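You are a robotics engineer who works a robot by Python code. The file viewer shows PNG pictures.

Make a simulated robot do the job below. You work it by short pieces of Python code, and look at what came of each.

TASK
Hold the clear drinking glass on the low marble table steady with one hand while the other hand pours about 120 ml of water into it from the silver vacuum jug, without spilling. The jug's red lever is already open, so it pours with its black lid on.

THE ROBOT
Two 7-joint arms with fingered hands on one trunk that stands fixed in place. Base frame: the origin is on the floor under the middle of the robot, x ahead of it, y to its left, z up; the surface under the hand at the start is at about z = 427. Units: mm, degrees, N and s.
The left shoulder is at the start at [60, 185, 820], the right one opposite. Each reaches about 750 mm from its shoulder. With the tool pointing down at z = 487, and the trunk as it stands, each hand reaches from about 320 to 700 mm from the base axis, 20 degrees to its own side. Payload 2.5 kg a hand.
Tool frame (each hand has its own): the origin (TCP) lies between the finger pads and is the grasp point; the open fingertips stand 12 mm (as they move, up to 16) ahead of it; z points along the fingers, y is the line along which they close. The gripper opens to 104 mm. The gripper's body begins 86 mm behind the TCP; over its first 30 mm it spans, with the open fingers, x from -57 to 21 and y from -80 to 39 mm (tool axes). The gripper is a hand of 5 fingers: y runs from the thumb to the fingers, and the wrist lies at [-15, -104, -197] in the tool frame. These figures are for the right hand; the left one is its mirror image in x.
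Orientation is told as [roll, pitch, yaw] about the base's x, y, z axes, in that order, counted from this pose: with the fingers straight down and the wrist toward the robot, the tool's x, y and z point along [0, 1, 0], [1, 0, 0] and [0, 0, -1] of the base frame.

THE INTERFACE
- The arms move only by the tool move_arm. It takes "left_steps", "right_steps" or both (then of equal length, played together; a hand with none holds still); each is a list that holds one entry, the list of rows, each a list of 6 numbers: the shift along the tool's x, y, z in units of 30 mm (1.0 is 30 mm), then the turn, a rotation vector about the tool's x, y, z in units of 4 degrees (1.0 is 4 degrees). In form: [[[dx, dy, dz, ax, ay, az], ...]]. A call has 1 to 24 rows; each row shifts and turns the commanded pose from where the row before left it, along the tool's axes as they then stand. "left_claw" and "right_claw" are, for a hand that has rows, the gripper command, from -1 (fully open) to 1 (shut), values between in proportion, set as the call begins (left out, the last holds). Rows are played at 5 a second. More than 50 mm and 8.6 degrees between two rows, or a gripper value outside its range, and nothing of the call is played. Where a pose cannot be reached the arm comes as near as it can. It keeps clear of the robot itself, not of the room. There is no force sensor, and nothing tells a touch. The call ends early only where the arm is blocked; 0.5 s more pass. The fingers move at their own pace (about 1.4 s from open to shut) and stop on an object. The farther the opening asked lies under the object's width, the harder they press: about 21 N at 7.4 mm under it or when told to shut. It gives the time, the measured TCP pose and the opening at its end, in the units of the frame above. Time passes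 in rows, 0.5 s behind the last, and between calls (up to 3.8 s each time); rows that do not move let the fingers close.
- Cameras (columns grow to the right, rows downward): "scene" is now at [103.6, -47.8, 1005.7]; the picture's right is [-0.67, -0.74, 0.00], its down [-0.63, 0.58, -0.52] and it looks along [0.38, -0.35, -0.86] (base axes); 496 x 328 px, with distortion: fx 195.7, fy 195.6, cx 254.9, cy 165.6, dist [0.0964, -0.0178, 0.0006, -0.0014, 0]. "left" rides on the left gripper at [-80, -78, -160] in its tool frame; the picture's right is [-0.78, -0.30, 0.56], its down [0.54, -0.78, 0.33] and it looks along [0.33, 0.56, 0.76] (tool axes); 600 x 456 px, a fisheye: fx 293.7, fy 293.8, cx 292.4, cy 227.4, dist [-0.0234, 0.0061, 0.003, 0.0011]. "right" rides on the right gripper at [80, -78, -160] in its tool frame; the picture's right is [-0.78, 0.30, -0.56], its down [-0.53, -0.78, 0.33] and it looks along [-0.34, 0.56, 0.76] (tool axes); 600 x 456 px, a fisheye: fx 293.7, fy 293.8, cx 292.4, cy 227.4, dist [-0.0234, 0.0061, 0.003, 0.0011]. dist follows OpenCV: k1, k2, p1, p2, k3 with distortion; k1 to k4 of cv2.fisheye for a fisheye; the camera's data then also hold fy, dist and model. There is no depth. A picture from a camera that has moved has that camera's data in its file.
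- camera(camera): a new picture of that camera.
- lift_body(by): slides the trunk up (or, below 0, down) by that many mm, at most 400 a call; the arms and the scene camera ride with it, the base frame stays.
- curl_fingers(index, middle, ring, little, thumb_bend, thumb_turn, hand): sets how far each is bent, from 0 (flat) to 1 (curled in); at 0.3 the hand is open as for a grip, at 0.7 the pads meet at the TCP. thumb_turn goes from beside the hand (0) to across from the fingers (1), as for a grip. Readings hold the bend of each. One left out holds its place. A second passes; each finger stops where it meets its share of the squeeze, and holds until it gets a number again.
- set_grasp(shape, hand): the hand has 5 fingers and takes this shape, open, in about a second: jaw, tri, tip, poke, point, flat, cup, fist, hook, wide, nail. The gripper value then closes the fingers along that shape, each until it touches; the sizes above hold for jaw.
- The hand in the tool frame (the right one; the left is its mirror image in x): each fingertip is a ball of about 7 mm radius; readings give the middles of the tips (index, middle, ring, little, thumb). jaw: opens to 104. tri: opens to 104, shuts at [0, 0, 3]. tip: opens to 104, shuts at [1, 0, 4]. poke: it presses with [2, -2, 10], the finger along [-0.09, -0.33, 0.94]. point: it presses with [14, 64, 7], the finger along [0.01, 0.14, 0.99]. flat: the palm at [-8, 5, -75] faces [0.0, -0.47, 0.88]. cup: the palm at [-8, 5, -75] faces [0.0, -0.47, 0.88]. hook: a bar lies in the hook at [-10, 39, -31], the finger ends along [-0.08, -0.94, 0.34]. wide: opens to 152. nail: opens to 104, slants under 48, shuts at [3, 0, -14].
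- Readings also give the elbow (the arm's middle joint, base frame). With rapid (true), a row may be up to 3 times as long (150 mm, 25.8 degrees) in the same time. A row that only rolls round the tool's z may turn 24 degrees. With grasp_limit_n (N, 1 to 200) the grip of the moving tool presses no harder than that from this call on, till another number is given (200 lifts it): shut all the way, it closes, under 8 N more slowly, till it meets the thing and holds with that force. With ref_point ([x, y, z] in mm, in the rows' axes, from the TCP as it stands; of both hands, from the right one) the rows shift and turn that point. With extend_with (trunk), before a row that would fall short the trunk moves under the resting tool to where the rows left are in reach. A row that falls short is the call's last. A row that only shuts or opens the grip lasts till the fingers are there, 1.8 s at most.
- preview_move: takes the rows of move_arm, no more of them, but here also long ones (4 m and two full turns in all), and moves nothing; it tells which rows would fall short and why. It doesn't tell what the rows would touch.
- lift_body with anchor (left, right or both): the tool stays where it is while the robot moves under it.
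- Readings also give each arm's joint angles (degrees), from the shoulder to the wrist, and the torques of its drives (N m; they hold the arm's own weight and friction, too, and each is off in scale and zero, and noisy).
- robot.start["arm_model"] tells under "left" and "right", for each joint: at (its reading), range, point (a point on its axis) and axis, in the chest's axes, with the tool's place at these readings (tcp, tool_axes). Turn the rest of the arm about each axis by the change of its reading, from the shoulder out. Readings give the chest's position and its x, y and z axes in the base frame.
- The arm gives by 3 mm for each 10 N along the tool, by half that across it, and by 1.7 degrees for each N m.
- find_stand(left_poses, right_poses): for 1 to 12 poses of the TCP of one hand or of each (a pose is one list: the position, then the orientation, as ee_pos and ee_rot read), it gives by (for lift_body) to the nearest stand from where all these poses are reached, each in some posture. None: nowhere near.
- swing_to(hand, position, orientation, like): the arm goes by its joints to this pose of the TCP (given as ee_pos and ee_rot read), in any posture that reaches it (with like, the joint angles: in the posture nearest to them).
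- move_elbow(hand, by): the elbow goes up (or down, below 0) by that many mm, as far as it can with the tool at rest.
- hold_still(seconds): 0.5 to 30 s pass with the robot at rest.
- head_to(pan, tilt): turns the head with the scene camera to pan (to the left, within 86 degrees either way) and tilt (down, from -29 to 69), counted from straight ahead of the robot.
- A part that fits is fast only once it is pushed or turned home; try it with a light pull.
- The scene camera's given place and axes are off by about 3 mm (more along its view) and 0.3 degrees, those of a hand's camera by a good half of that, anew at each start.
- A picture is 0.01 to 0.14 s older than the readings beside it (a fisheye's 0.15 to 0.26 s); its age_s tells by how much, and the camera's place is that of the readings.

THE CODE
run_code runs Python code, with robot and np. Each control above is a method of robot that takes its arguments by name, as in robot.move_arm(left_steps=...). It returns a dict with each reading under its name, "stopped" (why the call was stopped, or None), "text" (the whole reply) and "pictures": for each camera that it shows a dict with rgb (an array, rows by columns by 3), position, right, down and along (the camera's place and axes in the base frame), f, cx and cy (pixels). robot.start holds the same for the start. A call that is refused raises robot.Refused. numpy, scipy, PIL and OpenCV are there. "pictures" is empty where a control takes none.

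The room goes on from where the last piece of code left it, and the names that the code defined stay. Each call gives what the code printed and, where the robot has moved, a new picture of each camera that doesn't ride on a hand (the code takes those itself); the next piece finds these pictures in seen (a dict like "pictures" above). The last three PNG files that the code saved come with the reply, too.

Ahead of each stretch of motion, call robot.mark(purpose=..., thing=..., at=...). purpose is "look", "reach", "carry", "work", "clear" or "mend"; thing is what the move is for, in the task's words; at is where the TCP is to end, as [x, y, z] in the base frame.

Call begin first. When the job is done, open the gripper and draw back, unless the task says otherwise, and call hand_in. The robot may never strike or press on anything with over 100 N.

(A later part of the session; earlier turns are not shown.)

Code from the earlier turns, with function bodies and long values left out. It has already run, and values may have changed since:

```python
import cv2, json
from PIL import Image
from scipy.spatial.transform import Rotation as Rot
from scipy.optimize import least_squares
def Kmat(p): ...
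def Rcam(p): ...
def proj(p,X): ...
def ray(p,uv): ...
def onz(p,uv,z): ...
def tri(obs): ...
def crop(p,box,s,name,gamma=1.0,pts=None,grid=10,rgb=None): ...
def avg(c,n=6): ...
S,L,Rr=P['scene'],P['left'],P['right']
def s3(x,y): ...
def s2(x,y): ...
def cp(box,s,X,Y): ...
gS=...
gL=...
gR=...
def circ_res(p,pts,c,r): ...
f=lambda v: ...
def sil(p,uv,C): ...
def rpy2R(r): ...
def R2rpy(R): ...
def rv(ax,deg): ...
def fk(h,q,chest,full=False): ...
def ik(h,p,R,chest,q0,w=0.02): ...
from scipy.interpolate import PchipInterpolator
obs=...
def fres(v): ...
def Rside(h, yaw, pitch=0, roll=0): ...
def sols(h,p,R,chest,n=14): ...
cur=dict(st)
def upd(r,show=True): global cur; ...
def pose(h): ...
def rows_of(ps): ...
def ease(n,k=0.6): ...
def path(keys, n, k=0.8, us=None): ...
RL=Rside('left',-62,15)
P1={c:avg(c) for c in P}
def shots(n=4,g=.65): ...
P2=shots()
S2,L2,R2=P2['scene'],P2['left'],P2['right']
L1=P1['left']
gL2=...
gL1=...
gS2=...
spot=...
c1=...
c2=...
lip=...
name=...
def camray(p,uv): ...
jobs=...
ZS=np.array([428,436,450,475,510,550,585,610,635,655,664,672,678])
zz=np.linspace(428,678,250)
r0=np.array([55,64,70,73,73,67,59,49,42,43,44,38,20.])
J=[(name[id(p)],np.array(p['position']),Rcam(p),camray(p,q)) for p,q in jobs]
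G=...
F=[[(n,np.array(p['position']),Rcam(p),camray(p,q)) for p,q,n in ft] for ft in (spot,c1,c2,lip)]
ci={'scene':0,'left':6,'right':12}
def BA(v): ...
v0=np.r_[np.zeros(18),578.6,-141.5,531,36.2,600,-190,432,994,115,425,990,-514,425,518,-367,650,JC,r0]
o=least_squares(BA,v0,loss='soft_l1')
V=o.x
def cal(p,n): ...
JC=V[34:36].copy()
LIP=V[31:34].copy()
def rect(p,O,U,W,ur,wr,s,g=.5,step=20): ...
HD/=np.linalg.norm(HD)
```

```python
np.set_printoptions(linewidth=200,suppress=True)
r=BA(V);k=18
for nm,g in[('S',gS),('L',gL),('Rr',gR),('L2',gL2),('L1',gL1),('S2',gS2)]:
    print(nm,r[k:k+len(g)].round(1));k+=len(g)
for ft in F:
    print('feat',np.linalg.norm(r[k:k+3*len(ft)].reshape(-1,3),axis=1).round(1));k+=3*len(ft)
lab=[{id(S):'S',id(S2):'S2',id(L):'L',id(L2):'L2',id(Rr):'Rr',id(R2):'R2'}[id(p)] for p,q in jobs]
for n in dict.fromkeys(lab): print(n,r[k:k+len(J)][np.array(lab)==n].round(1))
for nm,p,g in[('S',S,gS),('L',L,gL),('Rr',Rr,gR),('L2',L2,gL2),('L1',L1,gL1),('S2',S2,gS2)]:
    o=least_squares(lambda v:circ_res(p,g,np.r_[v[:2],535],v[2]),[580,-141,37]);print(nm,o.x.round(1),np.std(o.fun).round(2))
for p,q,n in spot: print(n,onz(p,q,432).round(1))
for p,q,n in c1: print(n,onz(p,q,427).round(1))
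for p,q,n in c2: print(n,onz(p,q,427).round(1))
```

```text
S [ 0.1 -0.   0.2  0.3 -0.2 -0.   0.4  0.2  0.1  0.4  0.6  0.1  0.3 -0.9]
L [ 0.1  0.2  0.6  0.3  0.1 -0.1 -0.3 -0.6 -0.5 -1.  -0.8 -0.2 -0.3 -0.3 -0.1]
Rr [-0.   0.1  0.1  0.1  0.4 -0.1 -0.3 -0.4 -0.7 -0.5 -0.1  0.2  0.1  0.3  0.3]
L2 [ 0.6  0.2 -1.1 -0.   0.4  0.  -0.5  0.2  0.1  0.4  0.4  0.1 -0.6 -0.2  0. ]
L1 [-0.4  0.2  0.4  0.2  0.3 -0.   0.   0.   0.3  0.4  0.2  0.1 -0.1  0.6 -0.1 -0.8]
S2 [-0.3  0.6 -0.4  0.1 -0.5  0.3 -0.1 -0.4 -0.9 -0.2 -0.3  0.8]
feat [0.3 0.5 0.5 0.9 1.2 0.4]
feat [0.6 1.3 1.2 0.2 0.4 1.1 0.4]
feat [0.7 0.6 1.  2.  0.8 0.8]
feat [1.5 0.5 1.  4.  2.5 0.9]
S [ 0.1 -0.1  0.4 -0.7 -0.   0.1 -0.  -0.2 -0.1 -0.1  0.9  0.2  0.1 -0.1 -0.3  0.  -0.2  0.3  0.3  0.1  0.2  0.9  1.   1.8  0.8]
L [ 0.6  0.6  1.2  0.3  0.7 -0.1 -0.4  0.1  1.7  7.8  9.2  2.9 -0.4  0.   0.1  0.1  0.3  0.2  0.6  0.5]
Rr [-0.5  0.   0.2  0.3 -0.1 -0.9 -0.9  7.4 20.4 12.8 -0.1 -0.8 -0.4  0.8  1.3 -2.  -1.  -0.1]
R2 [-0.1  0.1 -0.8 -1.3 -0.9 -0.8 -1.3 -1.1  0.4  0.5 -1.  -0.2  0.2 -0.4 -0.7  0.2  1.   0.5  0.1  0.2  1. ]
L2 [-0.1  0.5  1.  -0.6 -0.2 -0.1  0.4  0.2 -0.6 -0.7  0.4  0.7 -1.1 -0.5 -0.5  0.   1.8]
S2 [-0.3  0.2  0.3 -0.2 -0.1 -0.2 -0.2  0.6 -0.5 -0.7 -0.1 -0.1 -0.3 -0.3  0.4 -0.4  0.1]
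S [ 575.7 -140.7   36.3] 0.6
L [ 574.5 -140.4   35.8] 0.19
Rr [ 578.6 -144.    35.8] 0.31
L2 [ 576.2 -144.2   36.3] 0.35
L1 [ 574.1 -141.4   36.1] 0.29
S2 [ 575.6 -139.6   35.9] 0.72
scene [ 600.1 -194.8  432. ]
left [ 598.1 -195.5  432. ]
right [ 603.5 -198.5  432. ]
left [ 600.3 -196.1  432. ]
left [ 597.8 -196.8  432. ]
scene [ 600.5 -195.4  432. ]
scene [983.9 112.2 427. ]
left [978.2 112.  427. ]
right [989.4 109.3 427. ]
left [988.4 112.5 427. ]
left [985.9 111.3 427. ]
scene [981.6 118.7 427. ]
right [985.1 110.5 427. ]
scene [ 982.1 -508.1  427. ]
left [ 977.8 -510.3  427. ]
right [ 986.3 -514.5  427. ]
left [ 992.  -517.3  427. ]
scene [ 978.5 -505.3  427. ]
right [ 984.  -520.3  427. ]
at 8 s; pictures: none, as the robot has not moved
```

```python
k0=18+len(G)+3*sum(len(f) for f in F)
rj=BA(V)[k0:k0+len(J)]
keep=[]
for e in J:
    n,o_,Rc,d=e;d=Rc.T@d;t0=(JC-o_[:2])@d[:2]/(d[:2]@d[:2]);keep.append((o_+t0*d)[2]>450)
J=[e for e,k in zip(J,keep) if k]
o=least_squares(BA,v0,loss='soft_l1');V=o.x
print(V[:18].reshape(3,6).round(2));print('rim',V[18:22].round(1));print(V[22:34].reshape(4,3).round(1));print('jug',V[34:36].round(1),dict(zip(ZS.tolist(),V[36:].round(1).tolist())));print(np.sqrt(np.mean(o.fun**2)),o.fun[k0:].round(1))
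JC=V[34:36].copy();GC=V[18:20].copy();LIP=V[31:34].copy()
print('spout yaw',np.degrees(np.arctan2(*(LIP[:2]-JC)[::-1])),np.hypot(*(LIP[:2]-JC)))
HD=-np.r_[LIP[:2]-JC,0];HD/=np.linalg.norm(HD)
Image.fromarray(rect(cal(R2,'right'),np.r_[JC,0],HD,[0,0,1],(-100,140),(480,710),5,step=10)).save('a.png')
# glass side view: plane through its axis facing the left camera
Lc=cal(L2,'left');d=np.r_[GC-Lc['position'][:2],0];d/=np.linalg.norm(d)
Image.fromarray(rect(Lc,np.r_[GC,0],np.cross(d,[0,0,1]),[0,0,1],(-50,50),(410,560),7,g=1,step=10)).save('b.png')
```

```text
[[ 0.23 -1.27  0.12 -0.01  0.06 -0.04]
 [-0.48 -0.74  0.69  0.01  0.03 -0.2 ]
 [-2.03  0.22 -7.85 -0.2   0.04  0.07]]
rim [ 574.4 -140.9  537.    35.8]
[[ 600.2 -196.   432.6]
 [ 982.8  112.4  428.1]
 [ 989.7 -515.1  423.7]
 [ 516.4 -365.7  654.2]]
jug [ 578.5 -414.4] {428: 55.0, 436: 64.0, 450: 70.0, 475: 76.8, 510: 74.5, 550: 67.4, 585: 59.4, 610: 49.1, 635: 43.9, 655: 44.8, 664: 44.1, 672: 33.3, 678: 9.1}
0.6435949913204675 [ 0.3  0.1  0.3 -0.5  0.   0.2 -0.   0.  -0.2 -0.1 -0.1  0.2  0.2 -0.   0.6  0.8  1.2  0.4  0.5  0.6  0.6  0.2  0.4 -0.1 -0.  -0.2  0.1  0.   0.1  0.5 -0.2 -0.7  0.   0.1  0.5 -0.  -0.6 -0.9 -0.6
  0.7  0.8 -1.9 -1.  -0.8  0.1 -0.  -1.9 -2.4 -0.4  0.1 -0.8 -0.9  0.3  0.3 -1.2 -0.1 -0.  -0.5 -0.1  0.6  1.2 -0.3  0.1  0.5 -0.2 -0.7  0.2  0.7  0.4 -0.2 -1.1 -0.   0.1  2.  -0.2  0.1  0.3 -0.2
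  0.2 -0.1 -0.2 -0.5 -0.4  0.3 -0.4 -0.1  0.   0.  -0.   0.5  0.2  0.1  0.1  0.   0.2  0.2  0.  -0.6 -1.4]
spout yaw 141.88089433750056 78.94236206840986
at 8 s; pictures: a.png, b.png
```

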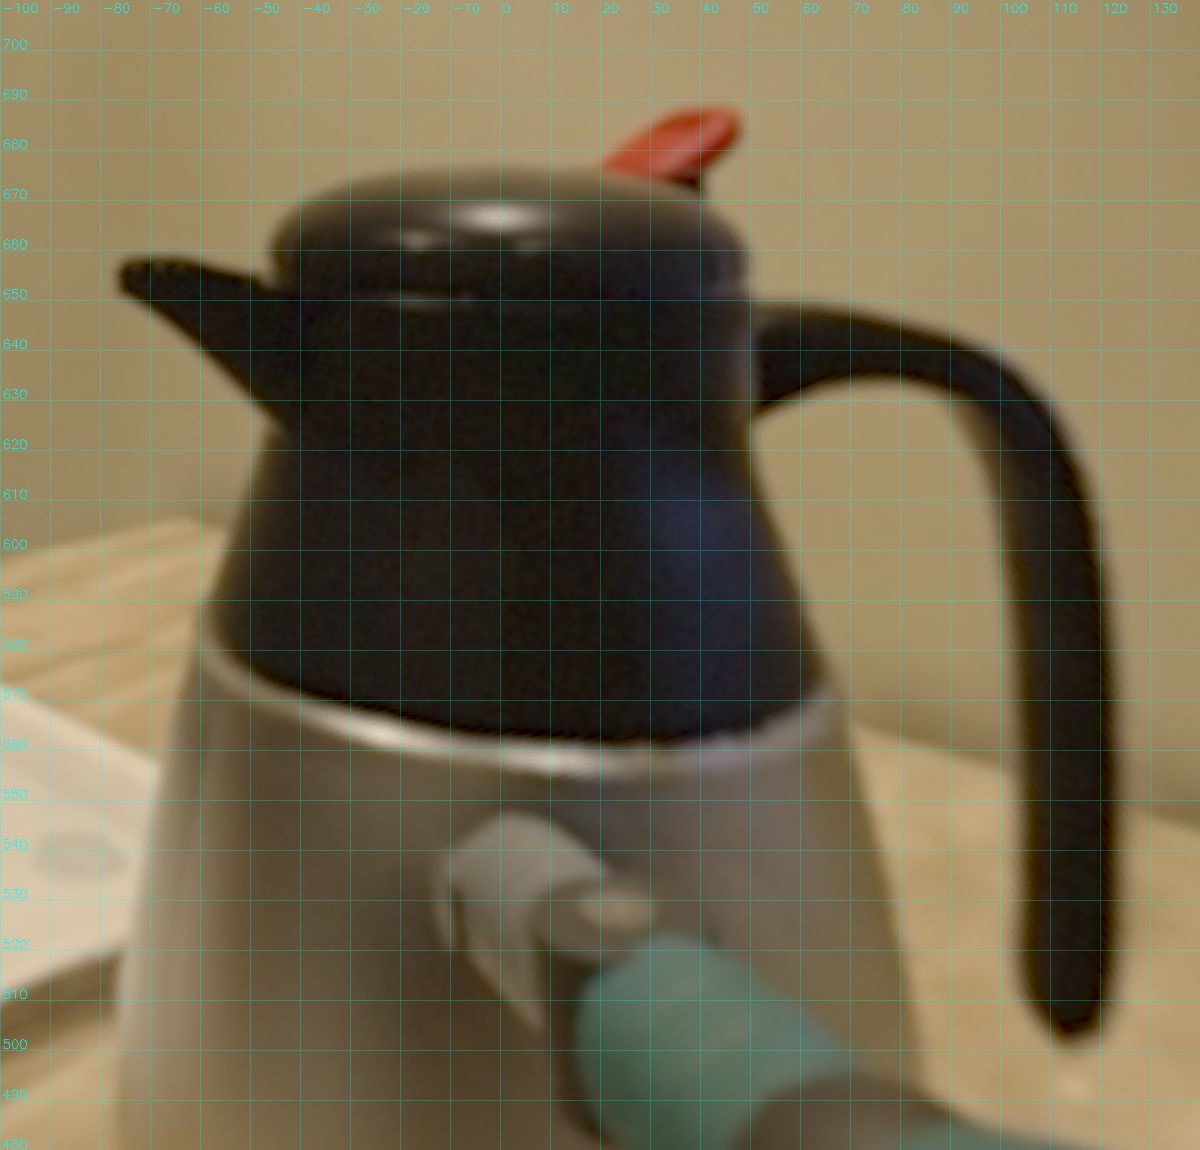

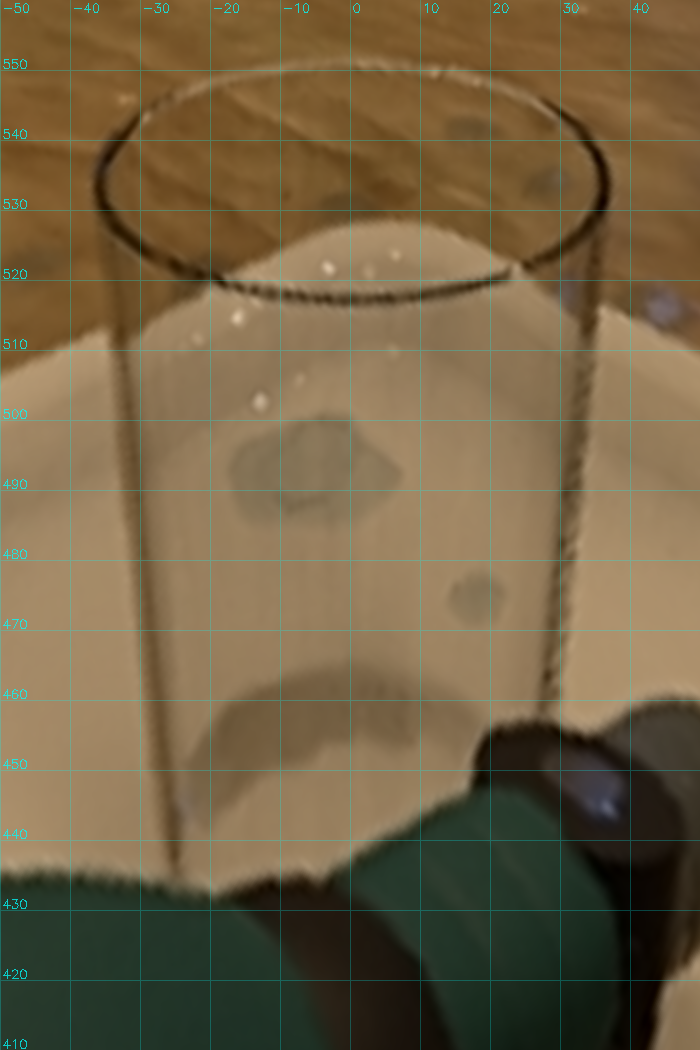

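```python
GC=np.array([574.8,-141.8])
RRg=Rside('right',52,10,-2)
zh=np.array([np.cos(np.radians(52)),np.sin(np.radians(52)),0])
pRg=np.r_[JC,606]+12*zh
robot.mark(purpose='reach',thing='silver vacuum jug',at=pRg.round().tolist())
r=upd(robot.set_grasp(shape='wide',hand='right'))
print(r['right_fingertips'],r['right_bend'],r['right_joint torques'])
JO=np.r_[JC,427.]
def jugR(yaw,tilt): # jug axes: x spout direction, z up the axis
    return rv([0,0,1],yaw)@rv([0,1,0],tilt)
JY0=141.9
lipJ=np.array([78.,0,228.])
Rj0=jugR(JY0,0)
hp=Rj0.T@(pRg-JO);hR=Rj0.T@RRg
def hand_from_lip(lip,yaw,tilt):
    Rj=jugR(yaw,tilt);o=np.array(lip)-Rj@lipJ;return o+Rj@hp,Rj@hR
ch=np.array(cur['chest position'])
for yaw in(115,130,142):
    q=np.array(cur['right_joint angles'])
    q,e=ik('right',pRg,RRg,ch,q);print('grasp',q.round(),round(e,1))
    for tilt,z in[(30,660),(50,600),(70,565),(90,560)]:
        p,R=hand_from_lip(np.r_[GC,z],yaw,tilt);q,e=ik('right',p,R,ch,q);pts=fk('right',q,ch,True)[2]
        print(yaw,tilt,p.round(),q.round(),round(e,1),'elb',pts[3].round(),'wr',pts[5].round(),'cam',(p+R@[80,-78,-160]).round())
Q=avg('right',3);crop(Q,(0,0,600,456),2,'a.png',.6,grid=50,pts=[(pose('right')[0]+np.array(r['right_fingertips'])@pose('right')[1].T,(255,0,0))])
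```

```text
t 9.1 stopped None
left [545.3, -78.0, 517.4] [-75.1, -0.1, 28.1] w 103.6 q [38.9, 19.6, -56.9, 103.4, -11.1, -47.1, 134.4] elb [234.1, 260.4, 493.6]
right [502.6, -544.0, 601.6] [89.8, -0.2, -48.0] w 150.7 q [30.6, 42.0, 50.4, 57.5, 81.3, -68.2, 18.7] elb [171.9, -376.1, 531.2]
[[5.3, 81.5, -13.3], [-11.2, 79.8, -10.7], [-27.9, 81.7, -14.5], [-44.3, 74.0, -33.0], [-0.4, -83.3, -14.1]] [0.15, 0.18, 0.15, 0.05, 0.0, 1.0] [4.01, 6.48, 0.88, 4.57, 0.81, 0.57, -0.25]
grasp [ 37.  32.  32.  70.  70. -65.  27.] 0.0
115 30 [ 625. -220.  657.] [ 34. -21.  26. 105.  13. -32.  17.] 0.0 elb [218. -96. 490.] wr [ 404. -215.  619.] cam [ 442. -171.  706.]
115 50 [ 623. -216.  628.] [22.  0.  9. 98. 21. -8. 18.] 0.0 elb [ 183. -191.  449.] wr [ 410. -228.  559.] cam [ 436. -158.  633.]
115 70 [ 616. -203.  622.] [21. 14. -3. 92. 18. 10. 19.] 0.0 elb [ 172. -251.  453.] wr [ 416. -241.  530.] cam [ 433. -150.  581.]
115 90 [ 606. -181.  638.] [ 23.  23. -10.  91.  11.  19.  16.] 0.0 elb [ 176. -286.  468.] wr [ 421. -250.  534.] cam [ 432. -148.  557.]
grasp [ 37.  32.  32.  70.  70. -65.  27.] 0.0
130 30 [ 643. -205.  657.] [ 34.  -3.  18.  96.  34. -35.  20.] 0.0 elb [ 230. -178.  479.] wr [ 429. -257.  619.] cam [ 454. -204.  706.]
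130 50 [ 640. -201.  628.] [ 31.  -4.  22.  87.  77. -31. -38.] 0.1 elb [ 218. -174.  471.] wr [ 438. -268.  559.] cam [ 445. -193.  633.]
130 70 [ 631. -190.  622.] [ 34.  -7.  31.  80.  96. -46. -77.] 0.0 elb [ 225. -162.  477.] wr [ 447. -278.  530.] cam [ 440. -187.  581.]
130 90 [ 615. -172.  638.] [ 36.  -6.  31.  77. 101. -58. -97.] 0.0 elb [ 233. -169.  482.] wr [ 454. -286.  534.] cam [ 438. -185.  557.]
grasp [ 37.  32.  32.  70.  70. -65.  27.] 0.0
142 30 [ 655. -189.  657.] [ 38.   6.  14.  85.  57. -37.  10.] 0.0 elb [ 243. -221.  493.] wr [ 456. -285.  619.] cam [ 470. -228.  706.]
142 50 [ 651. -186.  628.] [ 38.  -1.  25.  75.  85. -44. -44.] 0.0 elb [ 243. -191.  491.] wr [ 468. -294.  559.] cam [ 459. -219.  633.]
142 70 [ 639. -177.  622.] [ 41.  -2.  32.  66.  98. -58. -76.] 0.0 elb [ 251. -187.  499.] wr [ 478. -302.  530.] cam [ 452. -214.  581.]
142 90 [ 621. -163.  638.] [ 44.  -1.  32.  62. 103. -70. -95.] 0.0 elb [ 259. -194.  507.] wr [ 487. -308.  534.] cam [ 450. -212.  557.]
at 9 s; pictures: scene, a.png
```

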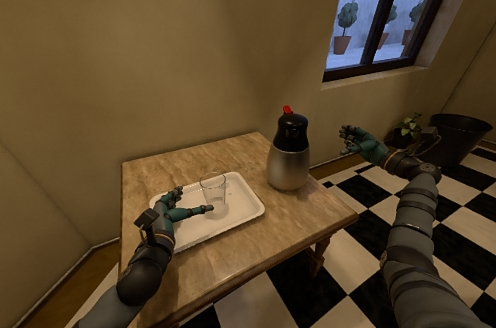

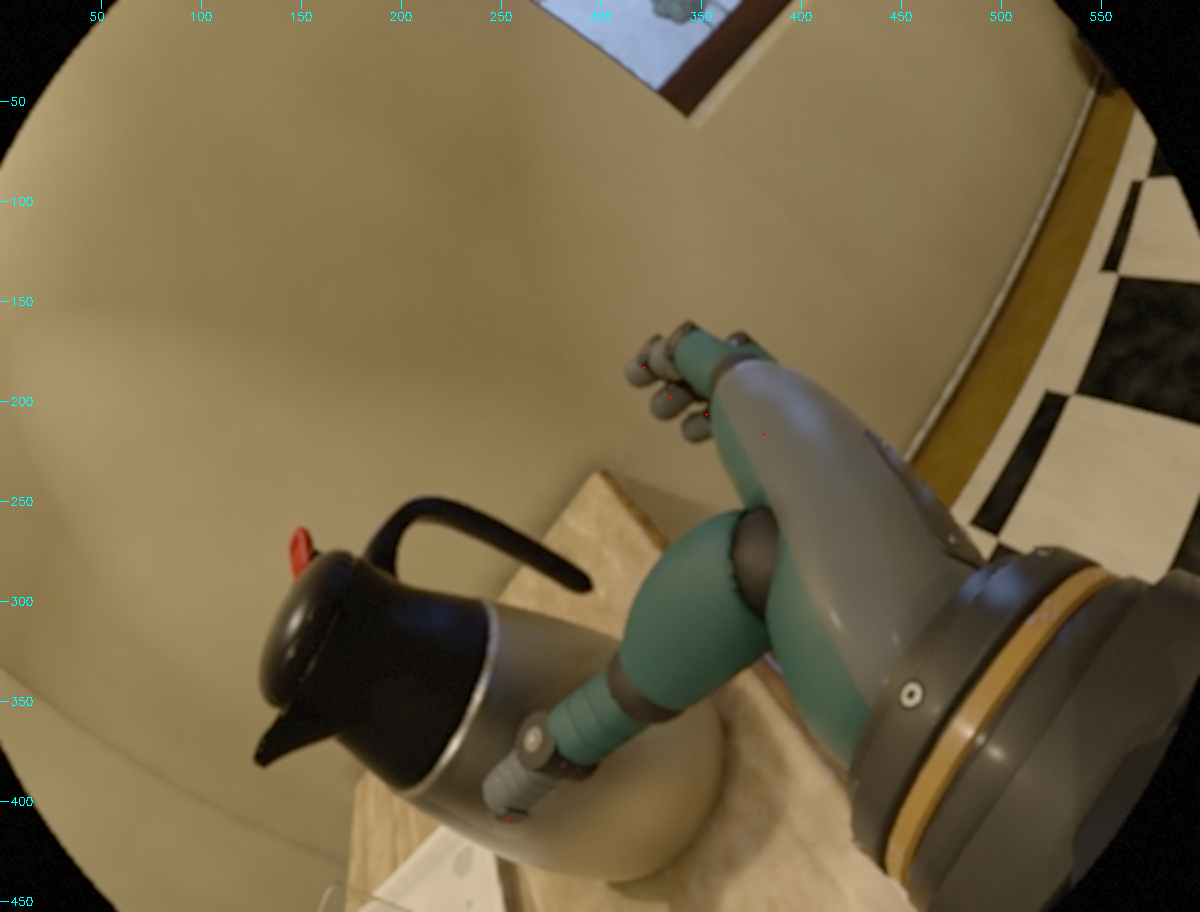

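```python
zl=np.r_[RL[:2,2],0];zl/=np.linalg.norm(zl)
pLg=np.r_[GC,490]+3*zl
lp=path([pose('left'),(pLg,RL)],11)
rp=path([pose('right'),(pRg-100*zh,RRg),(pRg-45*zh,RRg)],11)
robot.mark(purpose='reach',thing='clear drinking glass (left hand) and silver vacuum jug (right hand)',at=pLg.round().tolist())
r=upd(robot.move_arm(left_steps=[rows_of(lp)],right_steps=[rows_of(rp)],right_claw=-0.8))
print(pLg,pRg-45*zh,r['right_fingertips'])
P3=shots()
```

```text
t 11.8 stopped None
left [577.1, -144.6, 489.0] [-75.1, -0.2, 27.8] w 103.6 q [41.1, 4.3, -58.1, 82.4, -20.0, -40.4, 137.7] elb [245.7, 188.6, 488.2]
right [561.0, -440.5, 607.2] [80.2, -2.0, -37.6] w 137.2 q [35.5, 37.1, 35.2, 67.4, 74.9, -68.5, 24.3] elb [190.9, -354.3, 530.0]
[ 576.20841469 -144.44884278  490.        ] [ 558.22180849 -440.39401938  606.        ] [[7.0, 74.8, -8.3], [-10.7, 76.1, -6.9], [-27.9, 75.9, -10.9], [-44.3, 72.0, -31.2], [0.3, -76.1, -7.9]]
at 12 s; pictures: scene, scene1.png, left1.png, right1.png
```

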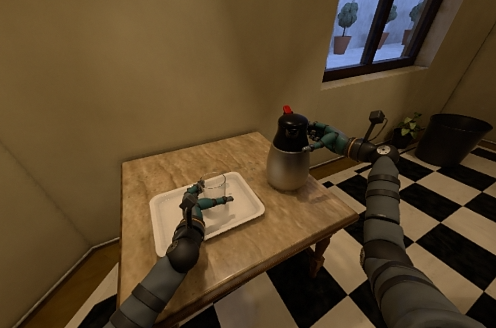

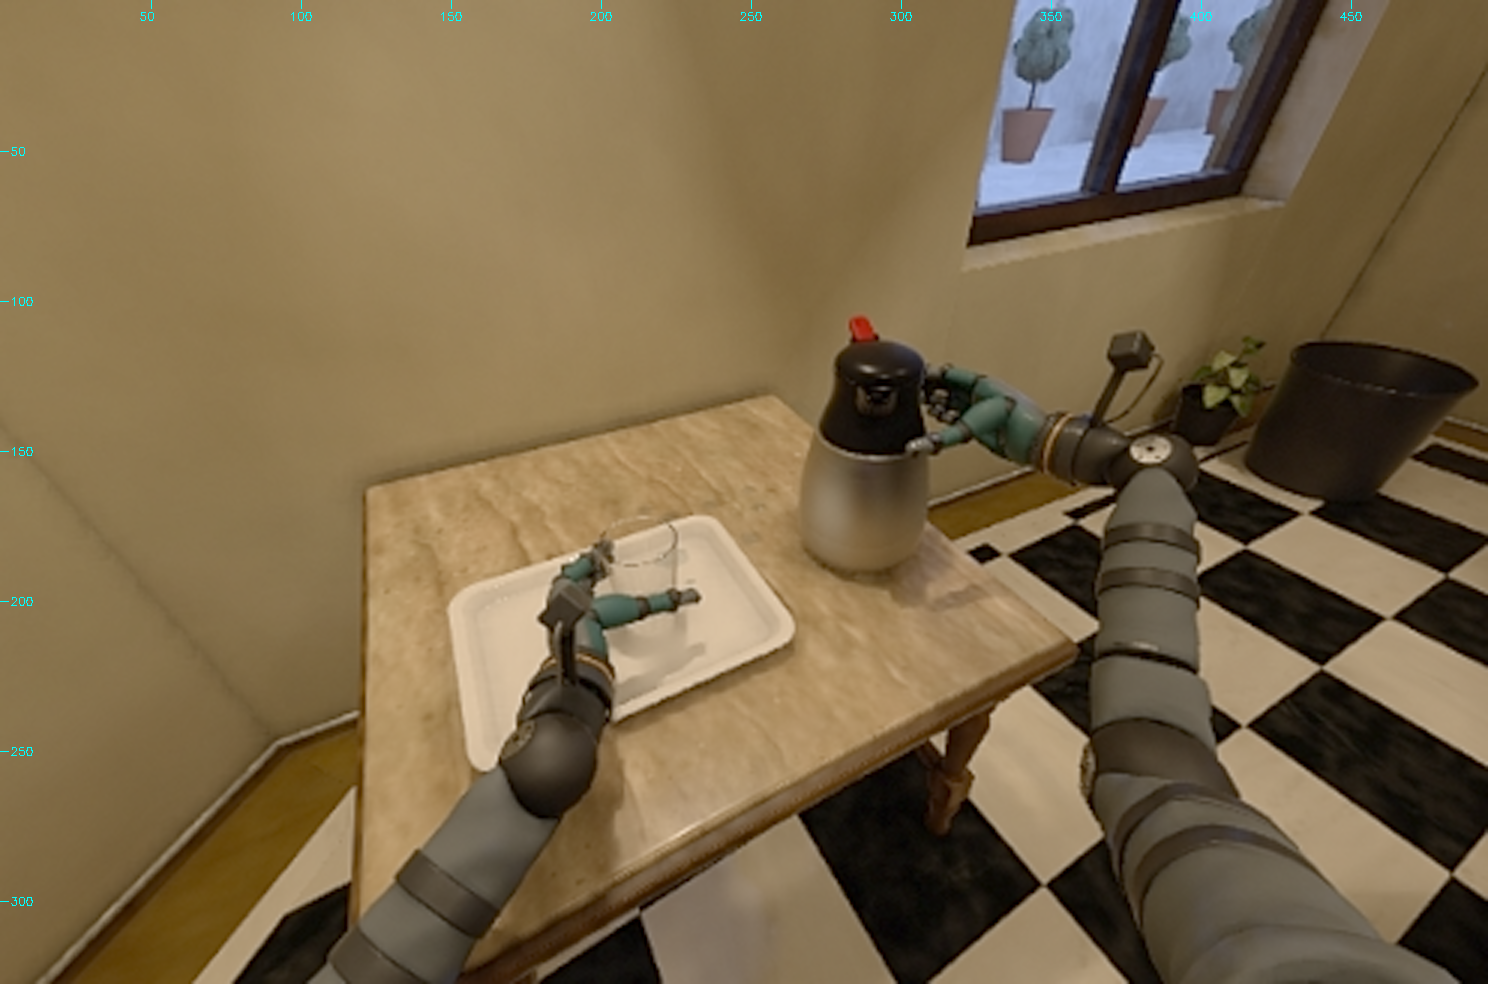

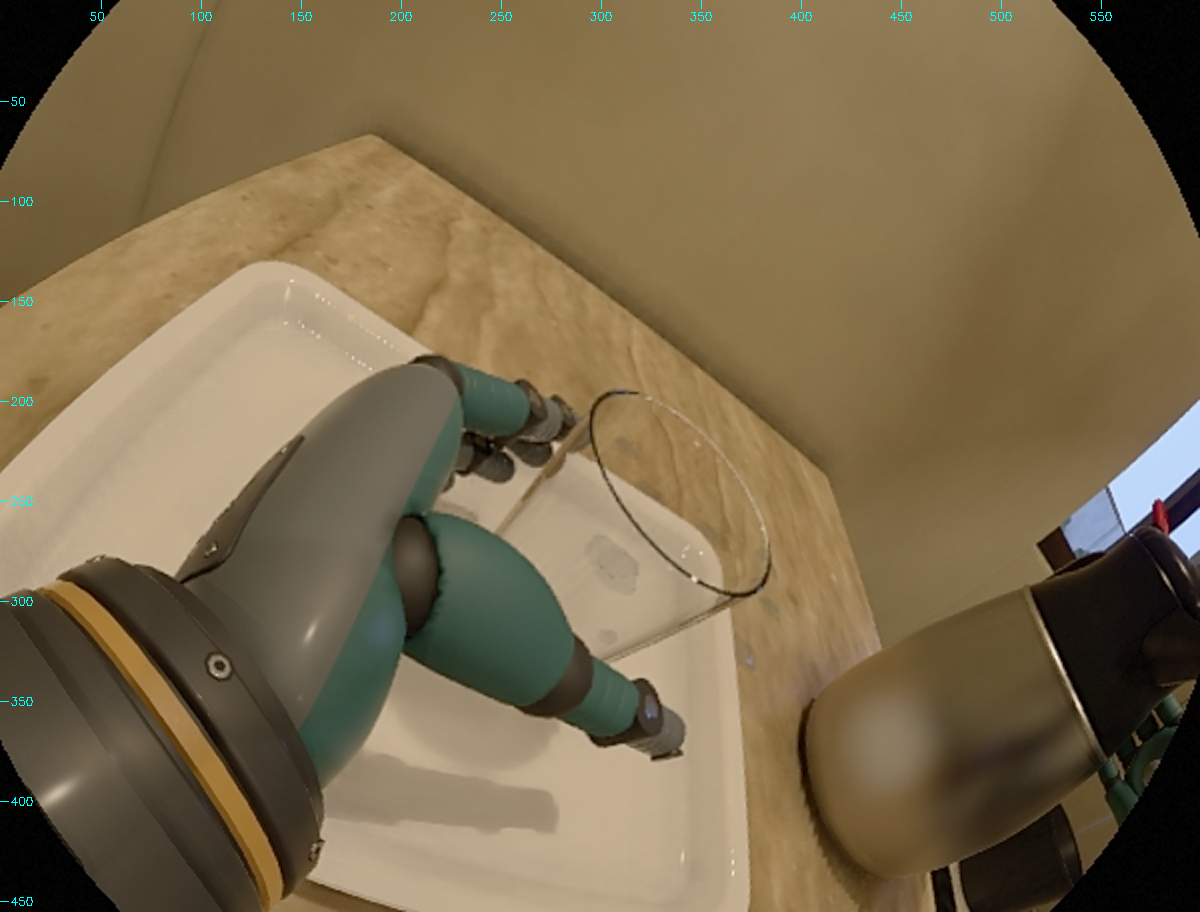

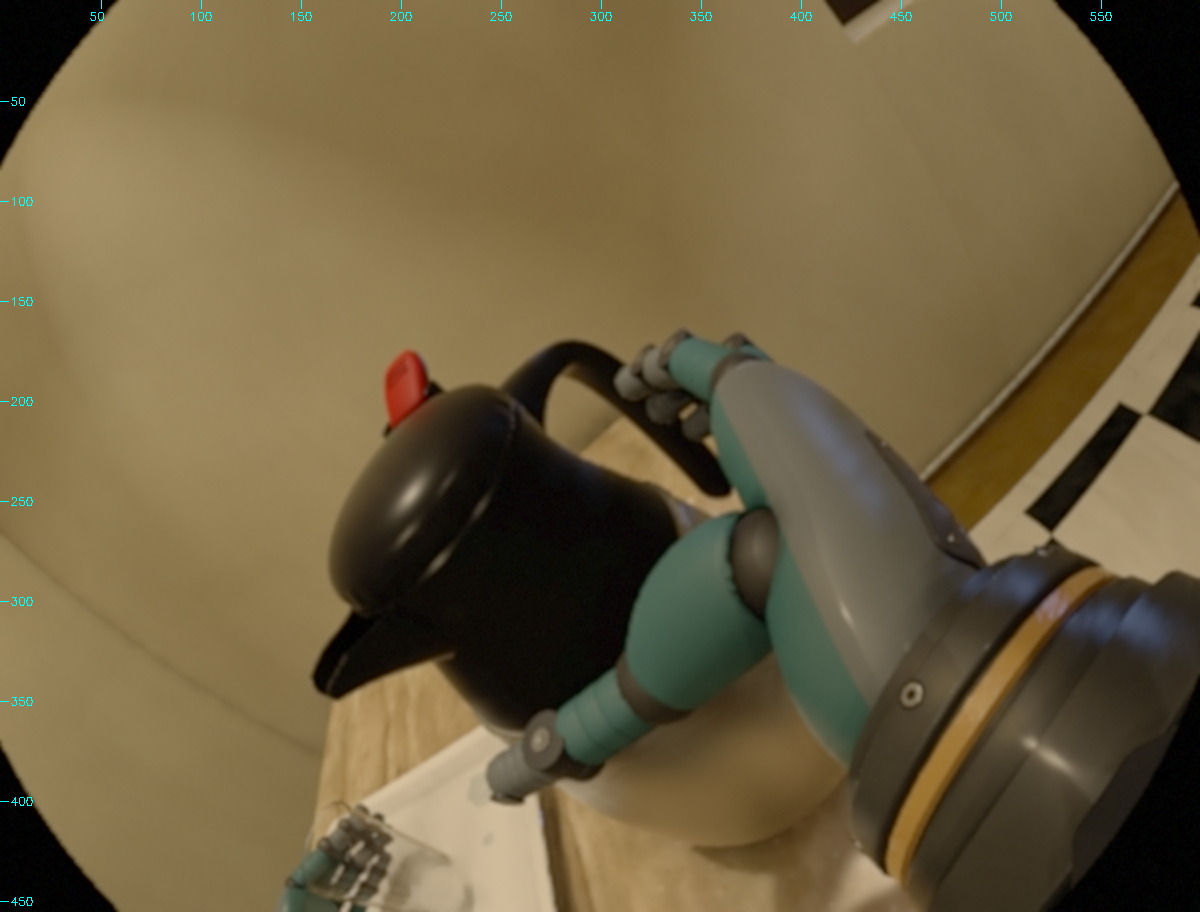

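```python
PR=PchipInterpolator([0,8,22,48,83,123,158,183,208,228,237,245,249],[58,66,72,76,74.5,67.4,59.4,49.1,43.9,44.8,44,33,15])
def jug_pts():
    a=np.radians(np.arange(0,360,4));out=[]
    for h in(0,48,123,156,183,208,228,243): out.append(np.c_[PR(h)*np.cos(a),PR(h)*np.sin(a),np.full(len(a),h)])
    return np.vstack(out)
hc=np.array([(-48,211),(-60,214),(-75,213),(-90,210),(-102,201),(-109,186),(-112,160),(-114,120),(-114,80)],float)
hc=PchipInterpolator(np.arange(len(hc)),hc)(np.linspace(0,len(hc)-1,50))
HP=np.vstack([np.c_[hc[:,0],np.full(50,y),hc[:,1]] for y in(-11,0,11)])
JP=jug_pts()
def jug_overlay(o,Rj): return [(o+JP@Rj.T,(0,255,0)),(o+HP@Rj.T,(255,255,0)),((o+Rj@lipJ)[None],(255,0,0))]
def ring(c,z,r,n=90):
    a=np.linspace(0,2*np.pi,n,endpoint=False);return np.c_[c[0]+r*np.cos(a),c[1]+r*np.sin(a),np.full(n,z)]
R3=cal(P3['right'],'right');L3=cal(P3['left'],'left')
p,R=pose('right')
crop(R3,(140,150,440,440),4,'a.png',.5,pts=jug_overlay(JO,Rj0)+[(p+np.array(cur['right_fingertips'])@R.T,(255,0,0))],grid=20)
crop(L3,(230,180,400,350),6,'b.png',.8,pts=[(ring(GC,537,35.8),(0,255,0))])
Image.fromarray(rect(R3,np.r_[JC,0],HD,[0,0,1],(-100,140),(480,710),5,step=10)).save('c.png')
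```

```text
at 12 s; pictures: a.png, b.png, c.png
```

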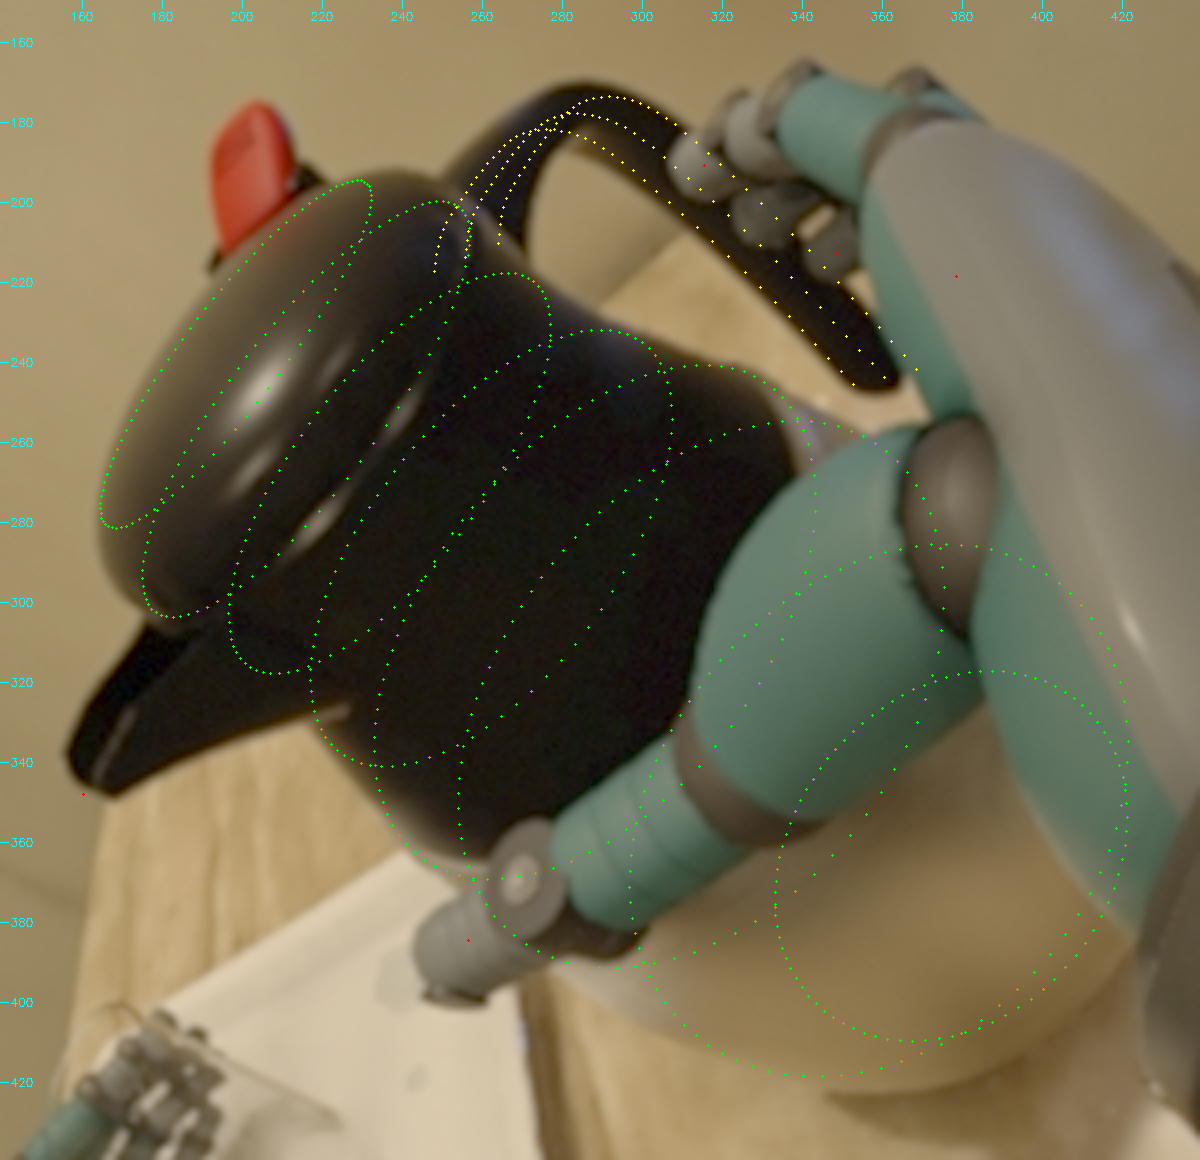

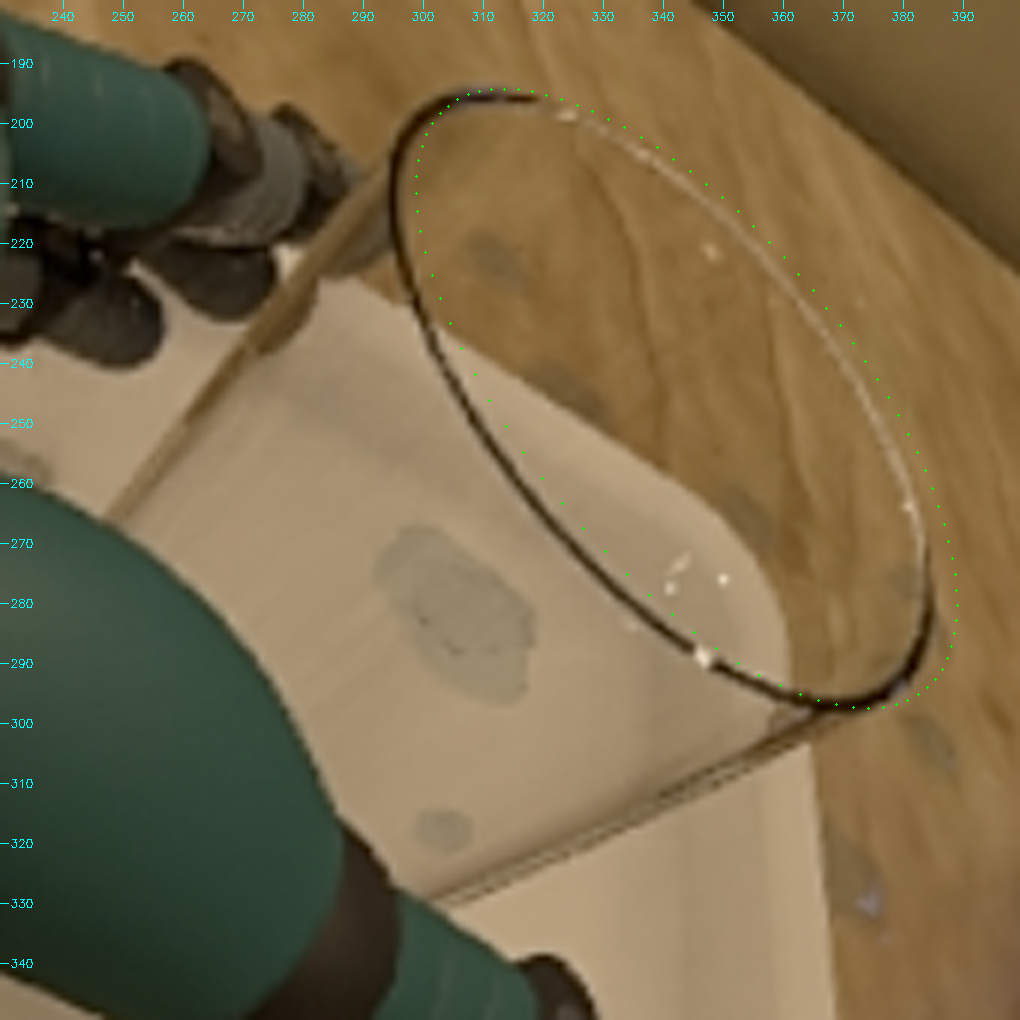

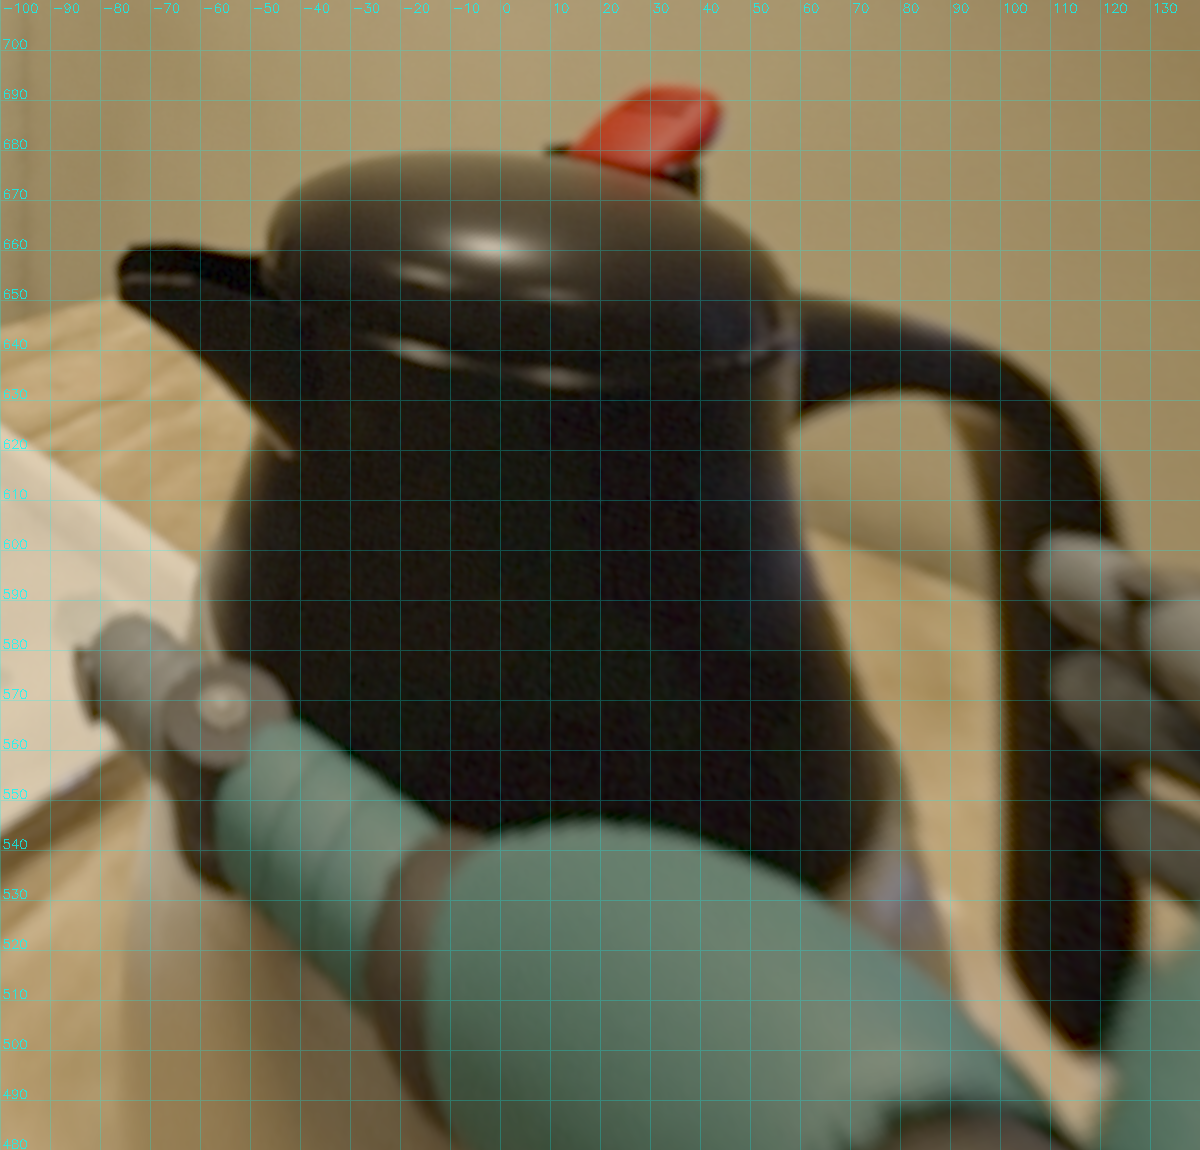

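```python
def toolpt(pc,h,uv,x):
    p,R=pose(h);o,d=ray(pc,uv);o=R.T@(o-p);d=R.T@d;return (o+d*(x-o[0])/d[0]).round(0)
for nm,uv in [('tip',(254,386)),('ip',(272,374)),('ring',(323,346)),('meta',(348,302)),('meta inner1',(314,315)),('meta inner2',(328,275)),('meta inner3',(355,257)),('ball',(378,275)),('palm inner',(372,250)),('palm inner2',(357,215)),('idx mcp',(365,190)),('idx pip',(338,178))]:
    print(nm,[toolpt(R3,'right',uv,x)[1:].tolist() for x in(10,0,-10)])
print('left (opening 104)')
for nm,uv in [('tip',s2(660,732)),('ip',s2(635,715)),('ring',s2(562,678)),('meta',s2(490,610)),('meta inner1',s2(560,605)),('meta inner2',s2(515,548)),('meta inner3',s2(460,518)),('ball',s2(415,565))]:
    print(nm,[toolpt(L3,'left',uv,x)[1:].tolist() for x in(-10,0,10)])
crop(P3['scene'],(290,105,400,175),10,'a.png',.6)
crop(P3['scene'],(170,170,245,235),14,'b.png',.7)
```

```text
tip [[-78.0, -24.0], [-77.0, -5.0], [-77.0, 14.0]]
ip [[-70.0, -38.0], [-68.0, -20.0], [-66.0, -3.0]]
ring [[-54.0, -70.0], [-50.0, -57.0], [-47.0, -44.0]]
meta [[-35.0, -79.0], [-28.0, -67.0], [-22.0, -55.0]]
meta inner1 [[-38.0, -57.0], [-32.0, -43.0], [-26.0, -28.0]]
meta inner2 [[-17.0, -59.0], [-8.0, -45.0], [1.0, -30.0]]
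meta inner3 [[-11.0, -77.0], [-2.0, -65.0], [8.0, -53.0]]
ball [[-25.0, -93.0], [-18.0, -84.0], [-10.0, -74.0]]
palm inner [[-11.0, -87.0], [-1.0, -77.0], [8.0, -66.0]]
palm inner2 [[17.0, -71.0], [30.0, -58.0], [44.0, -46.0]]
idx mcp [[34.0, -74.0], [50.0, -61.0], [66.0, -49.0]]
idx pip [[66.0, -42.0], [86.0, -25.0], [106.0, -8.0]]
left (opening 104)
tip [[-60.0, -19.0], [-58.0, 1.0], [-55.0, 21.0]]
ip [[-55.0, -29.0], [-52.0, -10.0], [-48.0, 8.0]]
ring [[-45.0, -56.0], [-41.0, -41.0], [-36.0, -26.0]]
meta [[-31.0, -74.0], [-24.0, -62.0], [-18.0, -49.0]]
meta inner1 [[-25.0, -47.0], [-18.0, -31.0], [-11.0, -15.0]]
meta inner2 [[-12.0, -59.0], [-3.0, -45.0], [6.0, -30.0]]
meta inner3 [[-9.0, -77.0], [0.0, -65.0], [10.0, -53.0]]
ball [[-25.0, -93.0], [-17.0, -83.0], [-10.0, -73.0]]
at 12 s; pictures: a.png, b.png
```

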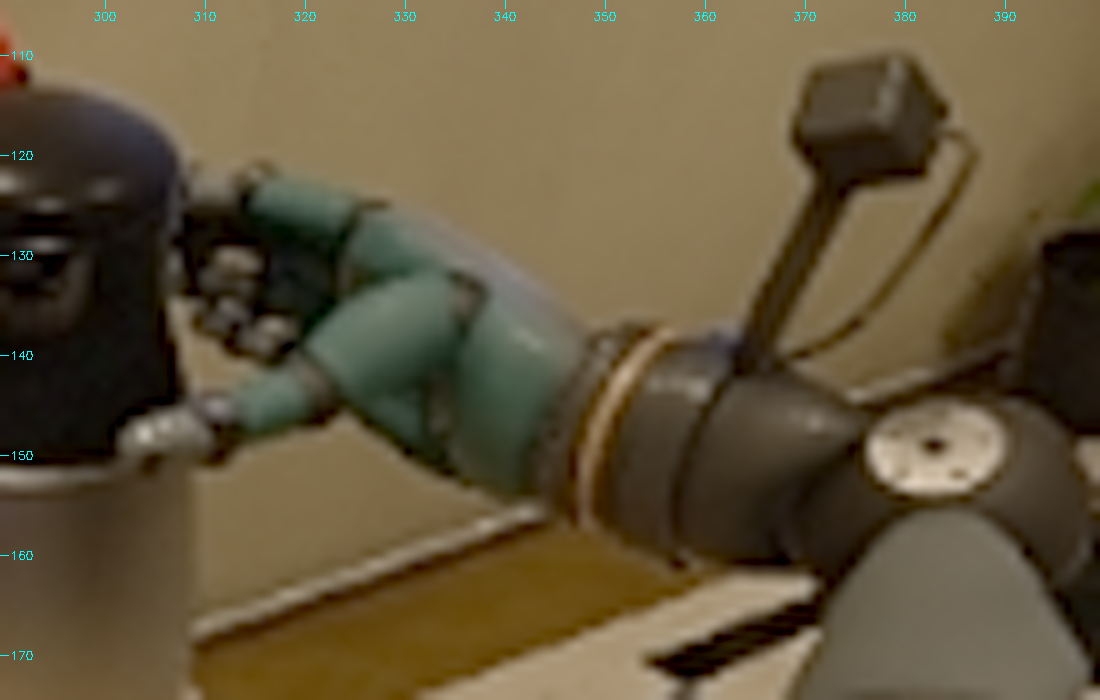

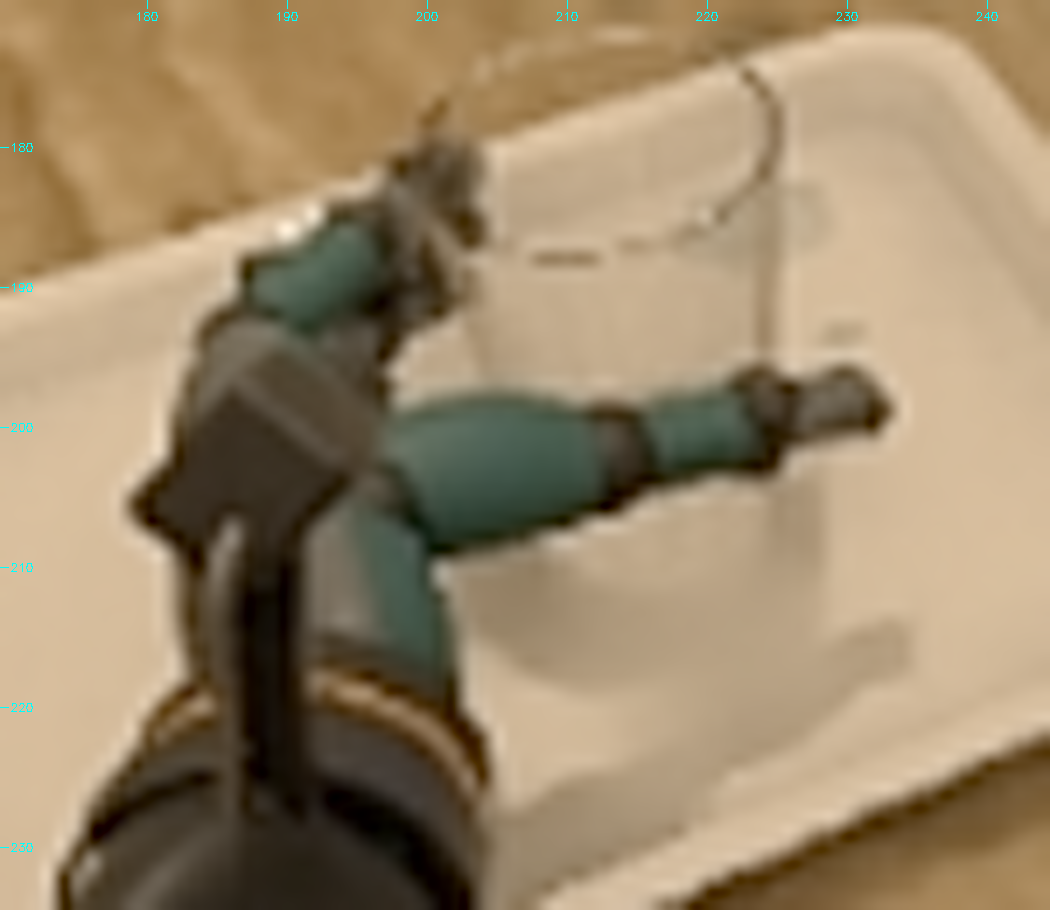

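```python
yh=np.array([zh[1],-zh[0],0])
cmd={'left':((pLg+pose('left')[0])/2,RL),'right':((pRg-45*zh+pose('right')[0])/2,RRg)}
pRg=np.r_[JC,610]+8*zh-10*yh
rp=path([cmd['right'],(pRg-25*zh,RRg),(pRg,RRg)],10)
robot.mark(purpose='reach',thing='clear drinking glass (left hand closes) and silver vacuum jug (right hand)',at=pRg.round().tolist())
r=upd(robot.move_arm(left_steps=[[[0]*6]*10],right_steps=[rows_of(rp)],left_claw=1,right_claw=-1,grasp_limit_n=10))
cmd['right']=rp[-1]
print(pRg,r['right_fingertips'],r['left_fingertips'],r['right_joint torques'])
P4=shots()
R4=cal(P4['right'],'right')
crop(R4,(170,100,470,440),3,'right1.png',.5,pts=jug_overlay(JO,Rj0),grid=20)
```

```text
t 14.2 stopped None
left [576.9, -144.6, 488.6] [-75.1, -0.2, 27.9] w 57.6 q [41.1, 4.3, -58.2, 82.4, -20.0, -40.5, 137.7] elb [245.7, 188.6, 488.2]
right [575.9, -402.0, 611.2] [80.2, -2.0, -37.6] w 151.8 q [34.4, 32.5, 32.0, 75.0, 70.6, -65.3, 30.3] elb [196.6, -340.0, 515.0]
[ 575.58382145 -401.92896373  610.        ] [[6.3, 82.3, -14.7], [-10.6, 82.7, -14.0], [-27.8, 84.2, -16.5], [-45.8, 78.0, -38.5], [-0.3, -83.1, -14.9]] [[-6.5, 38.0, 3.9], [10.8, 36.5, 3.9], [26.7, 35.3, -0.5], [42.5, 33.2, -12.1], [-1.0, -36.4, 2.7]] [5.35, 4.42, 1.35, 4.3, 0.63, 1.1, -0.28]
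at 14 s; pictures: scene, scene1.png, left1.png, right1.png
```

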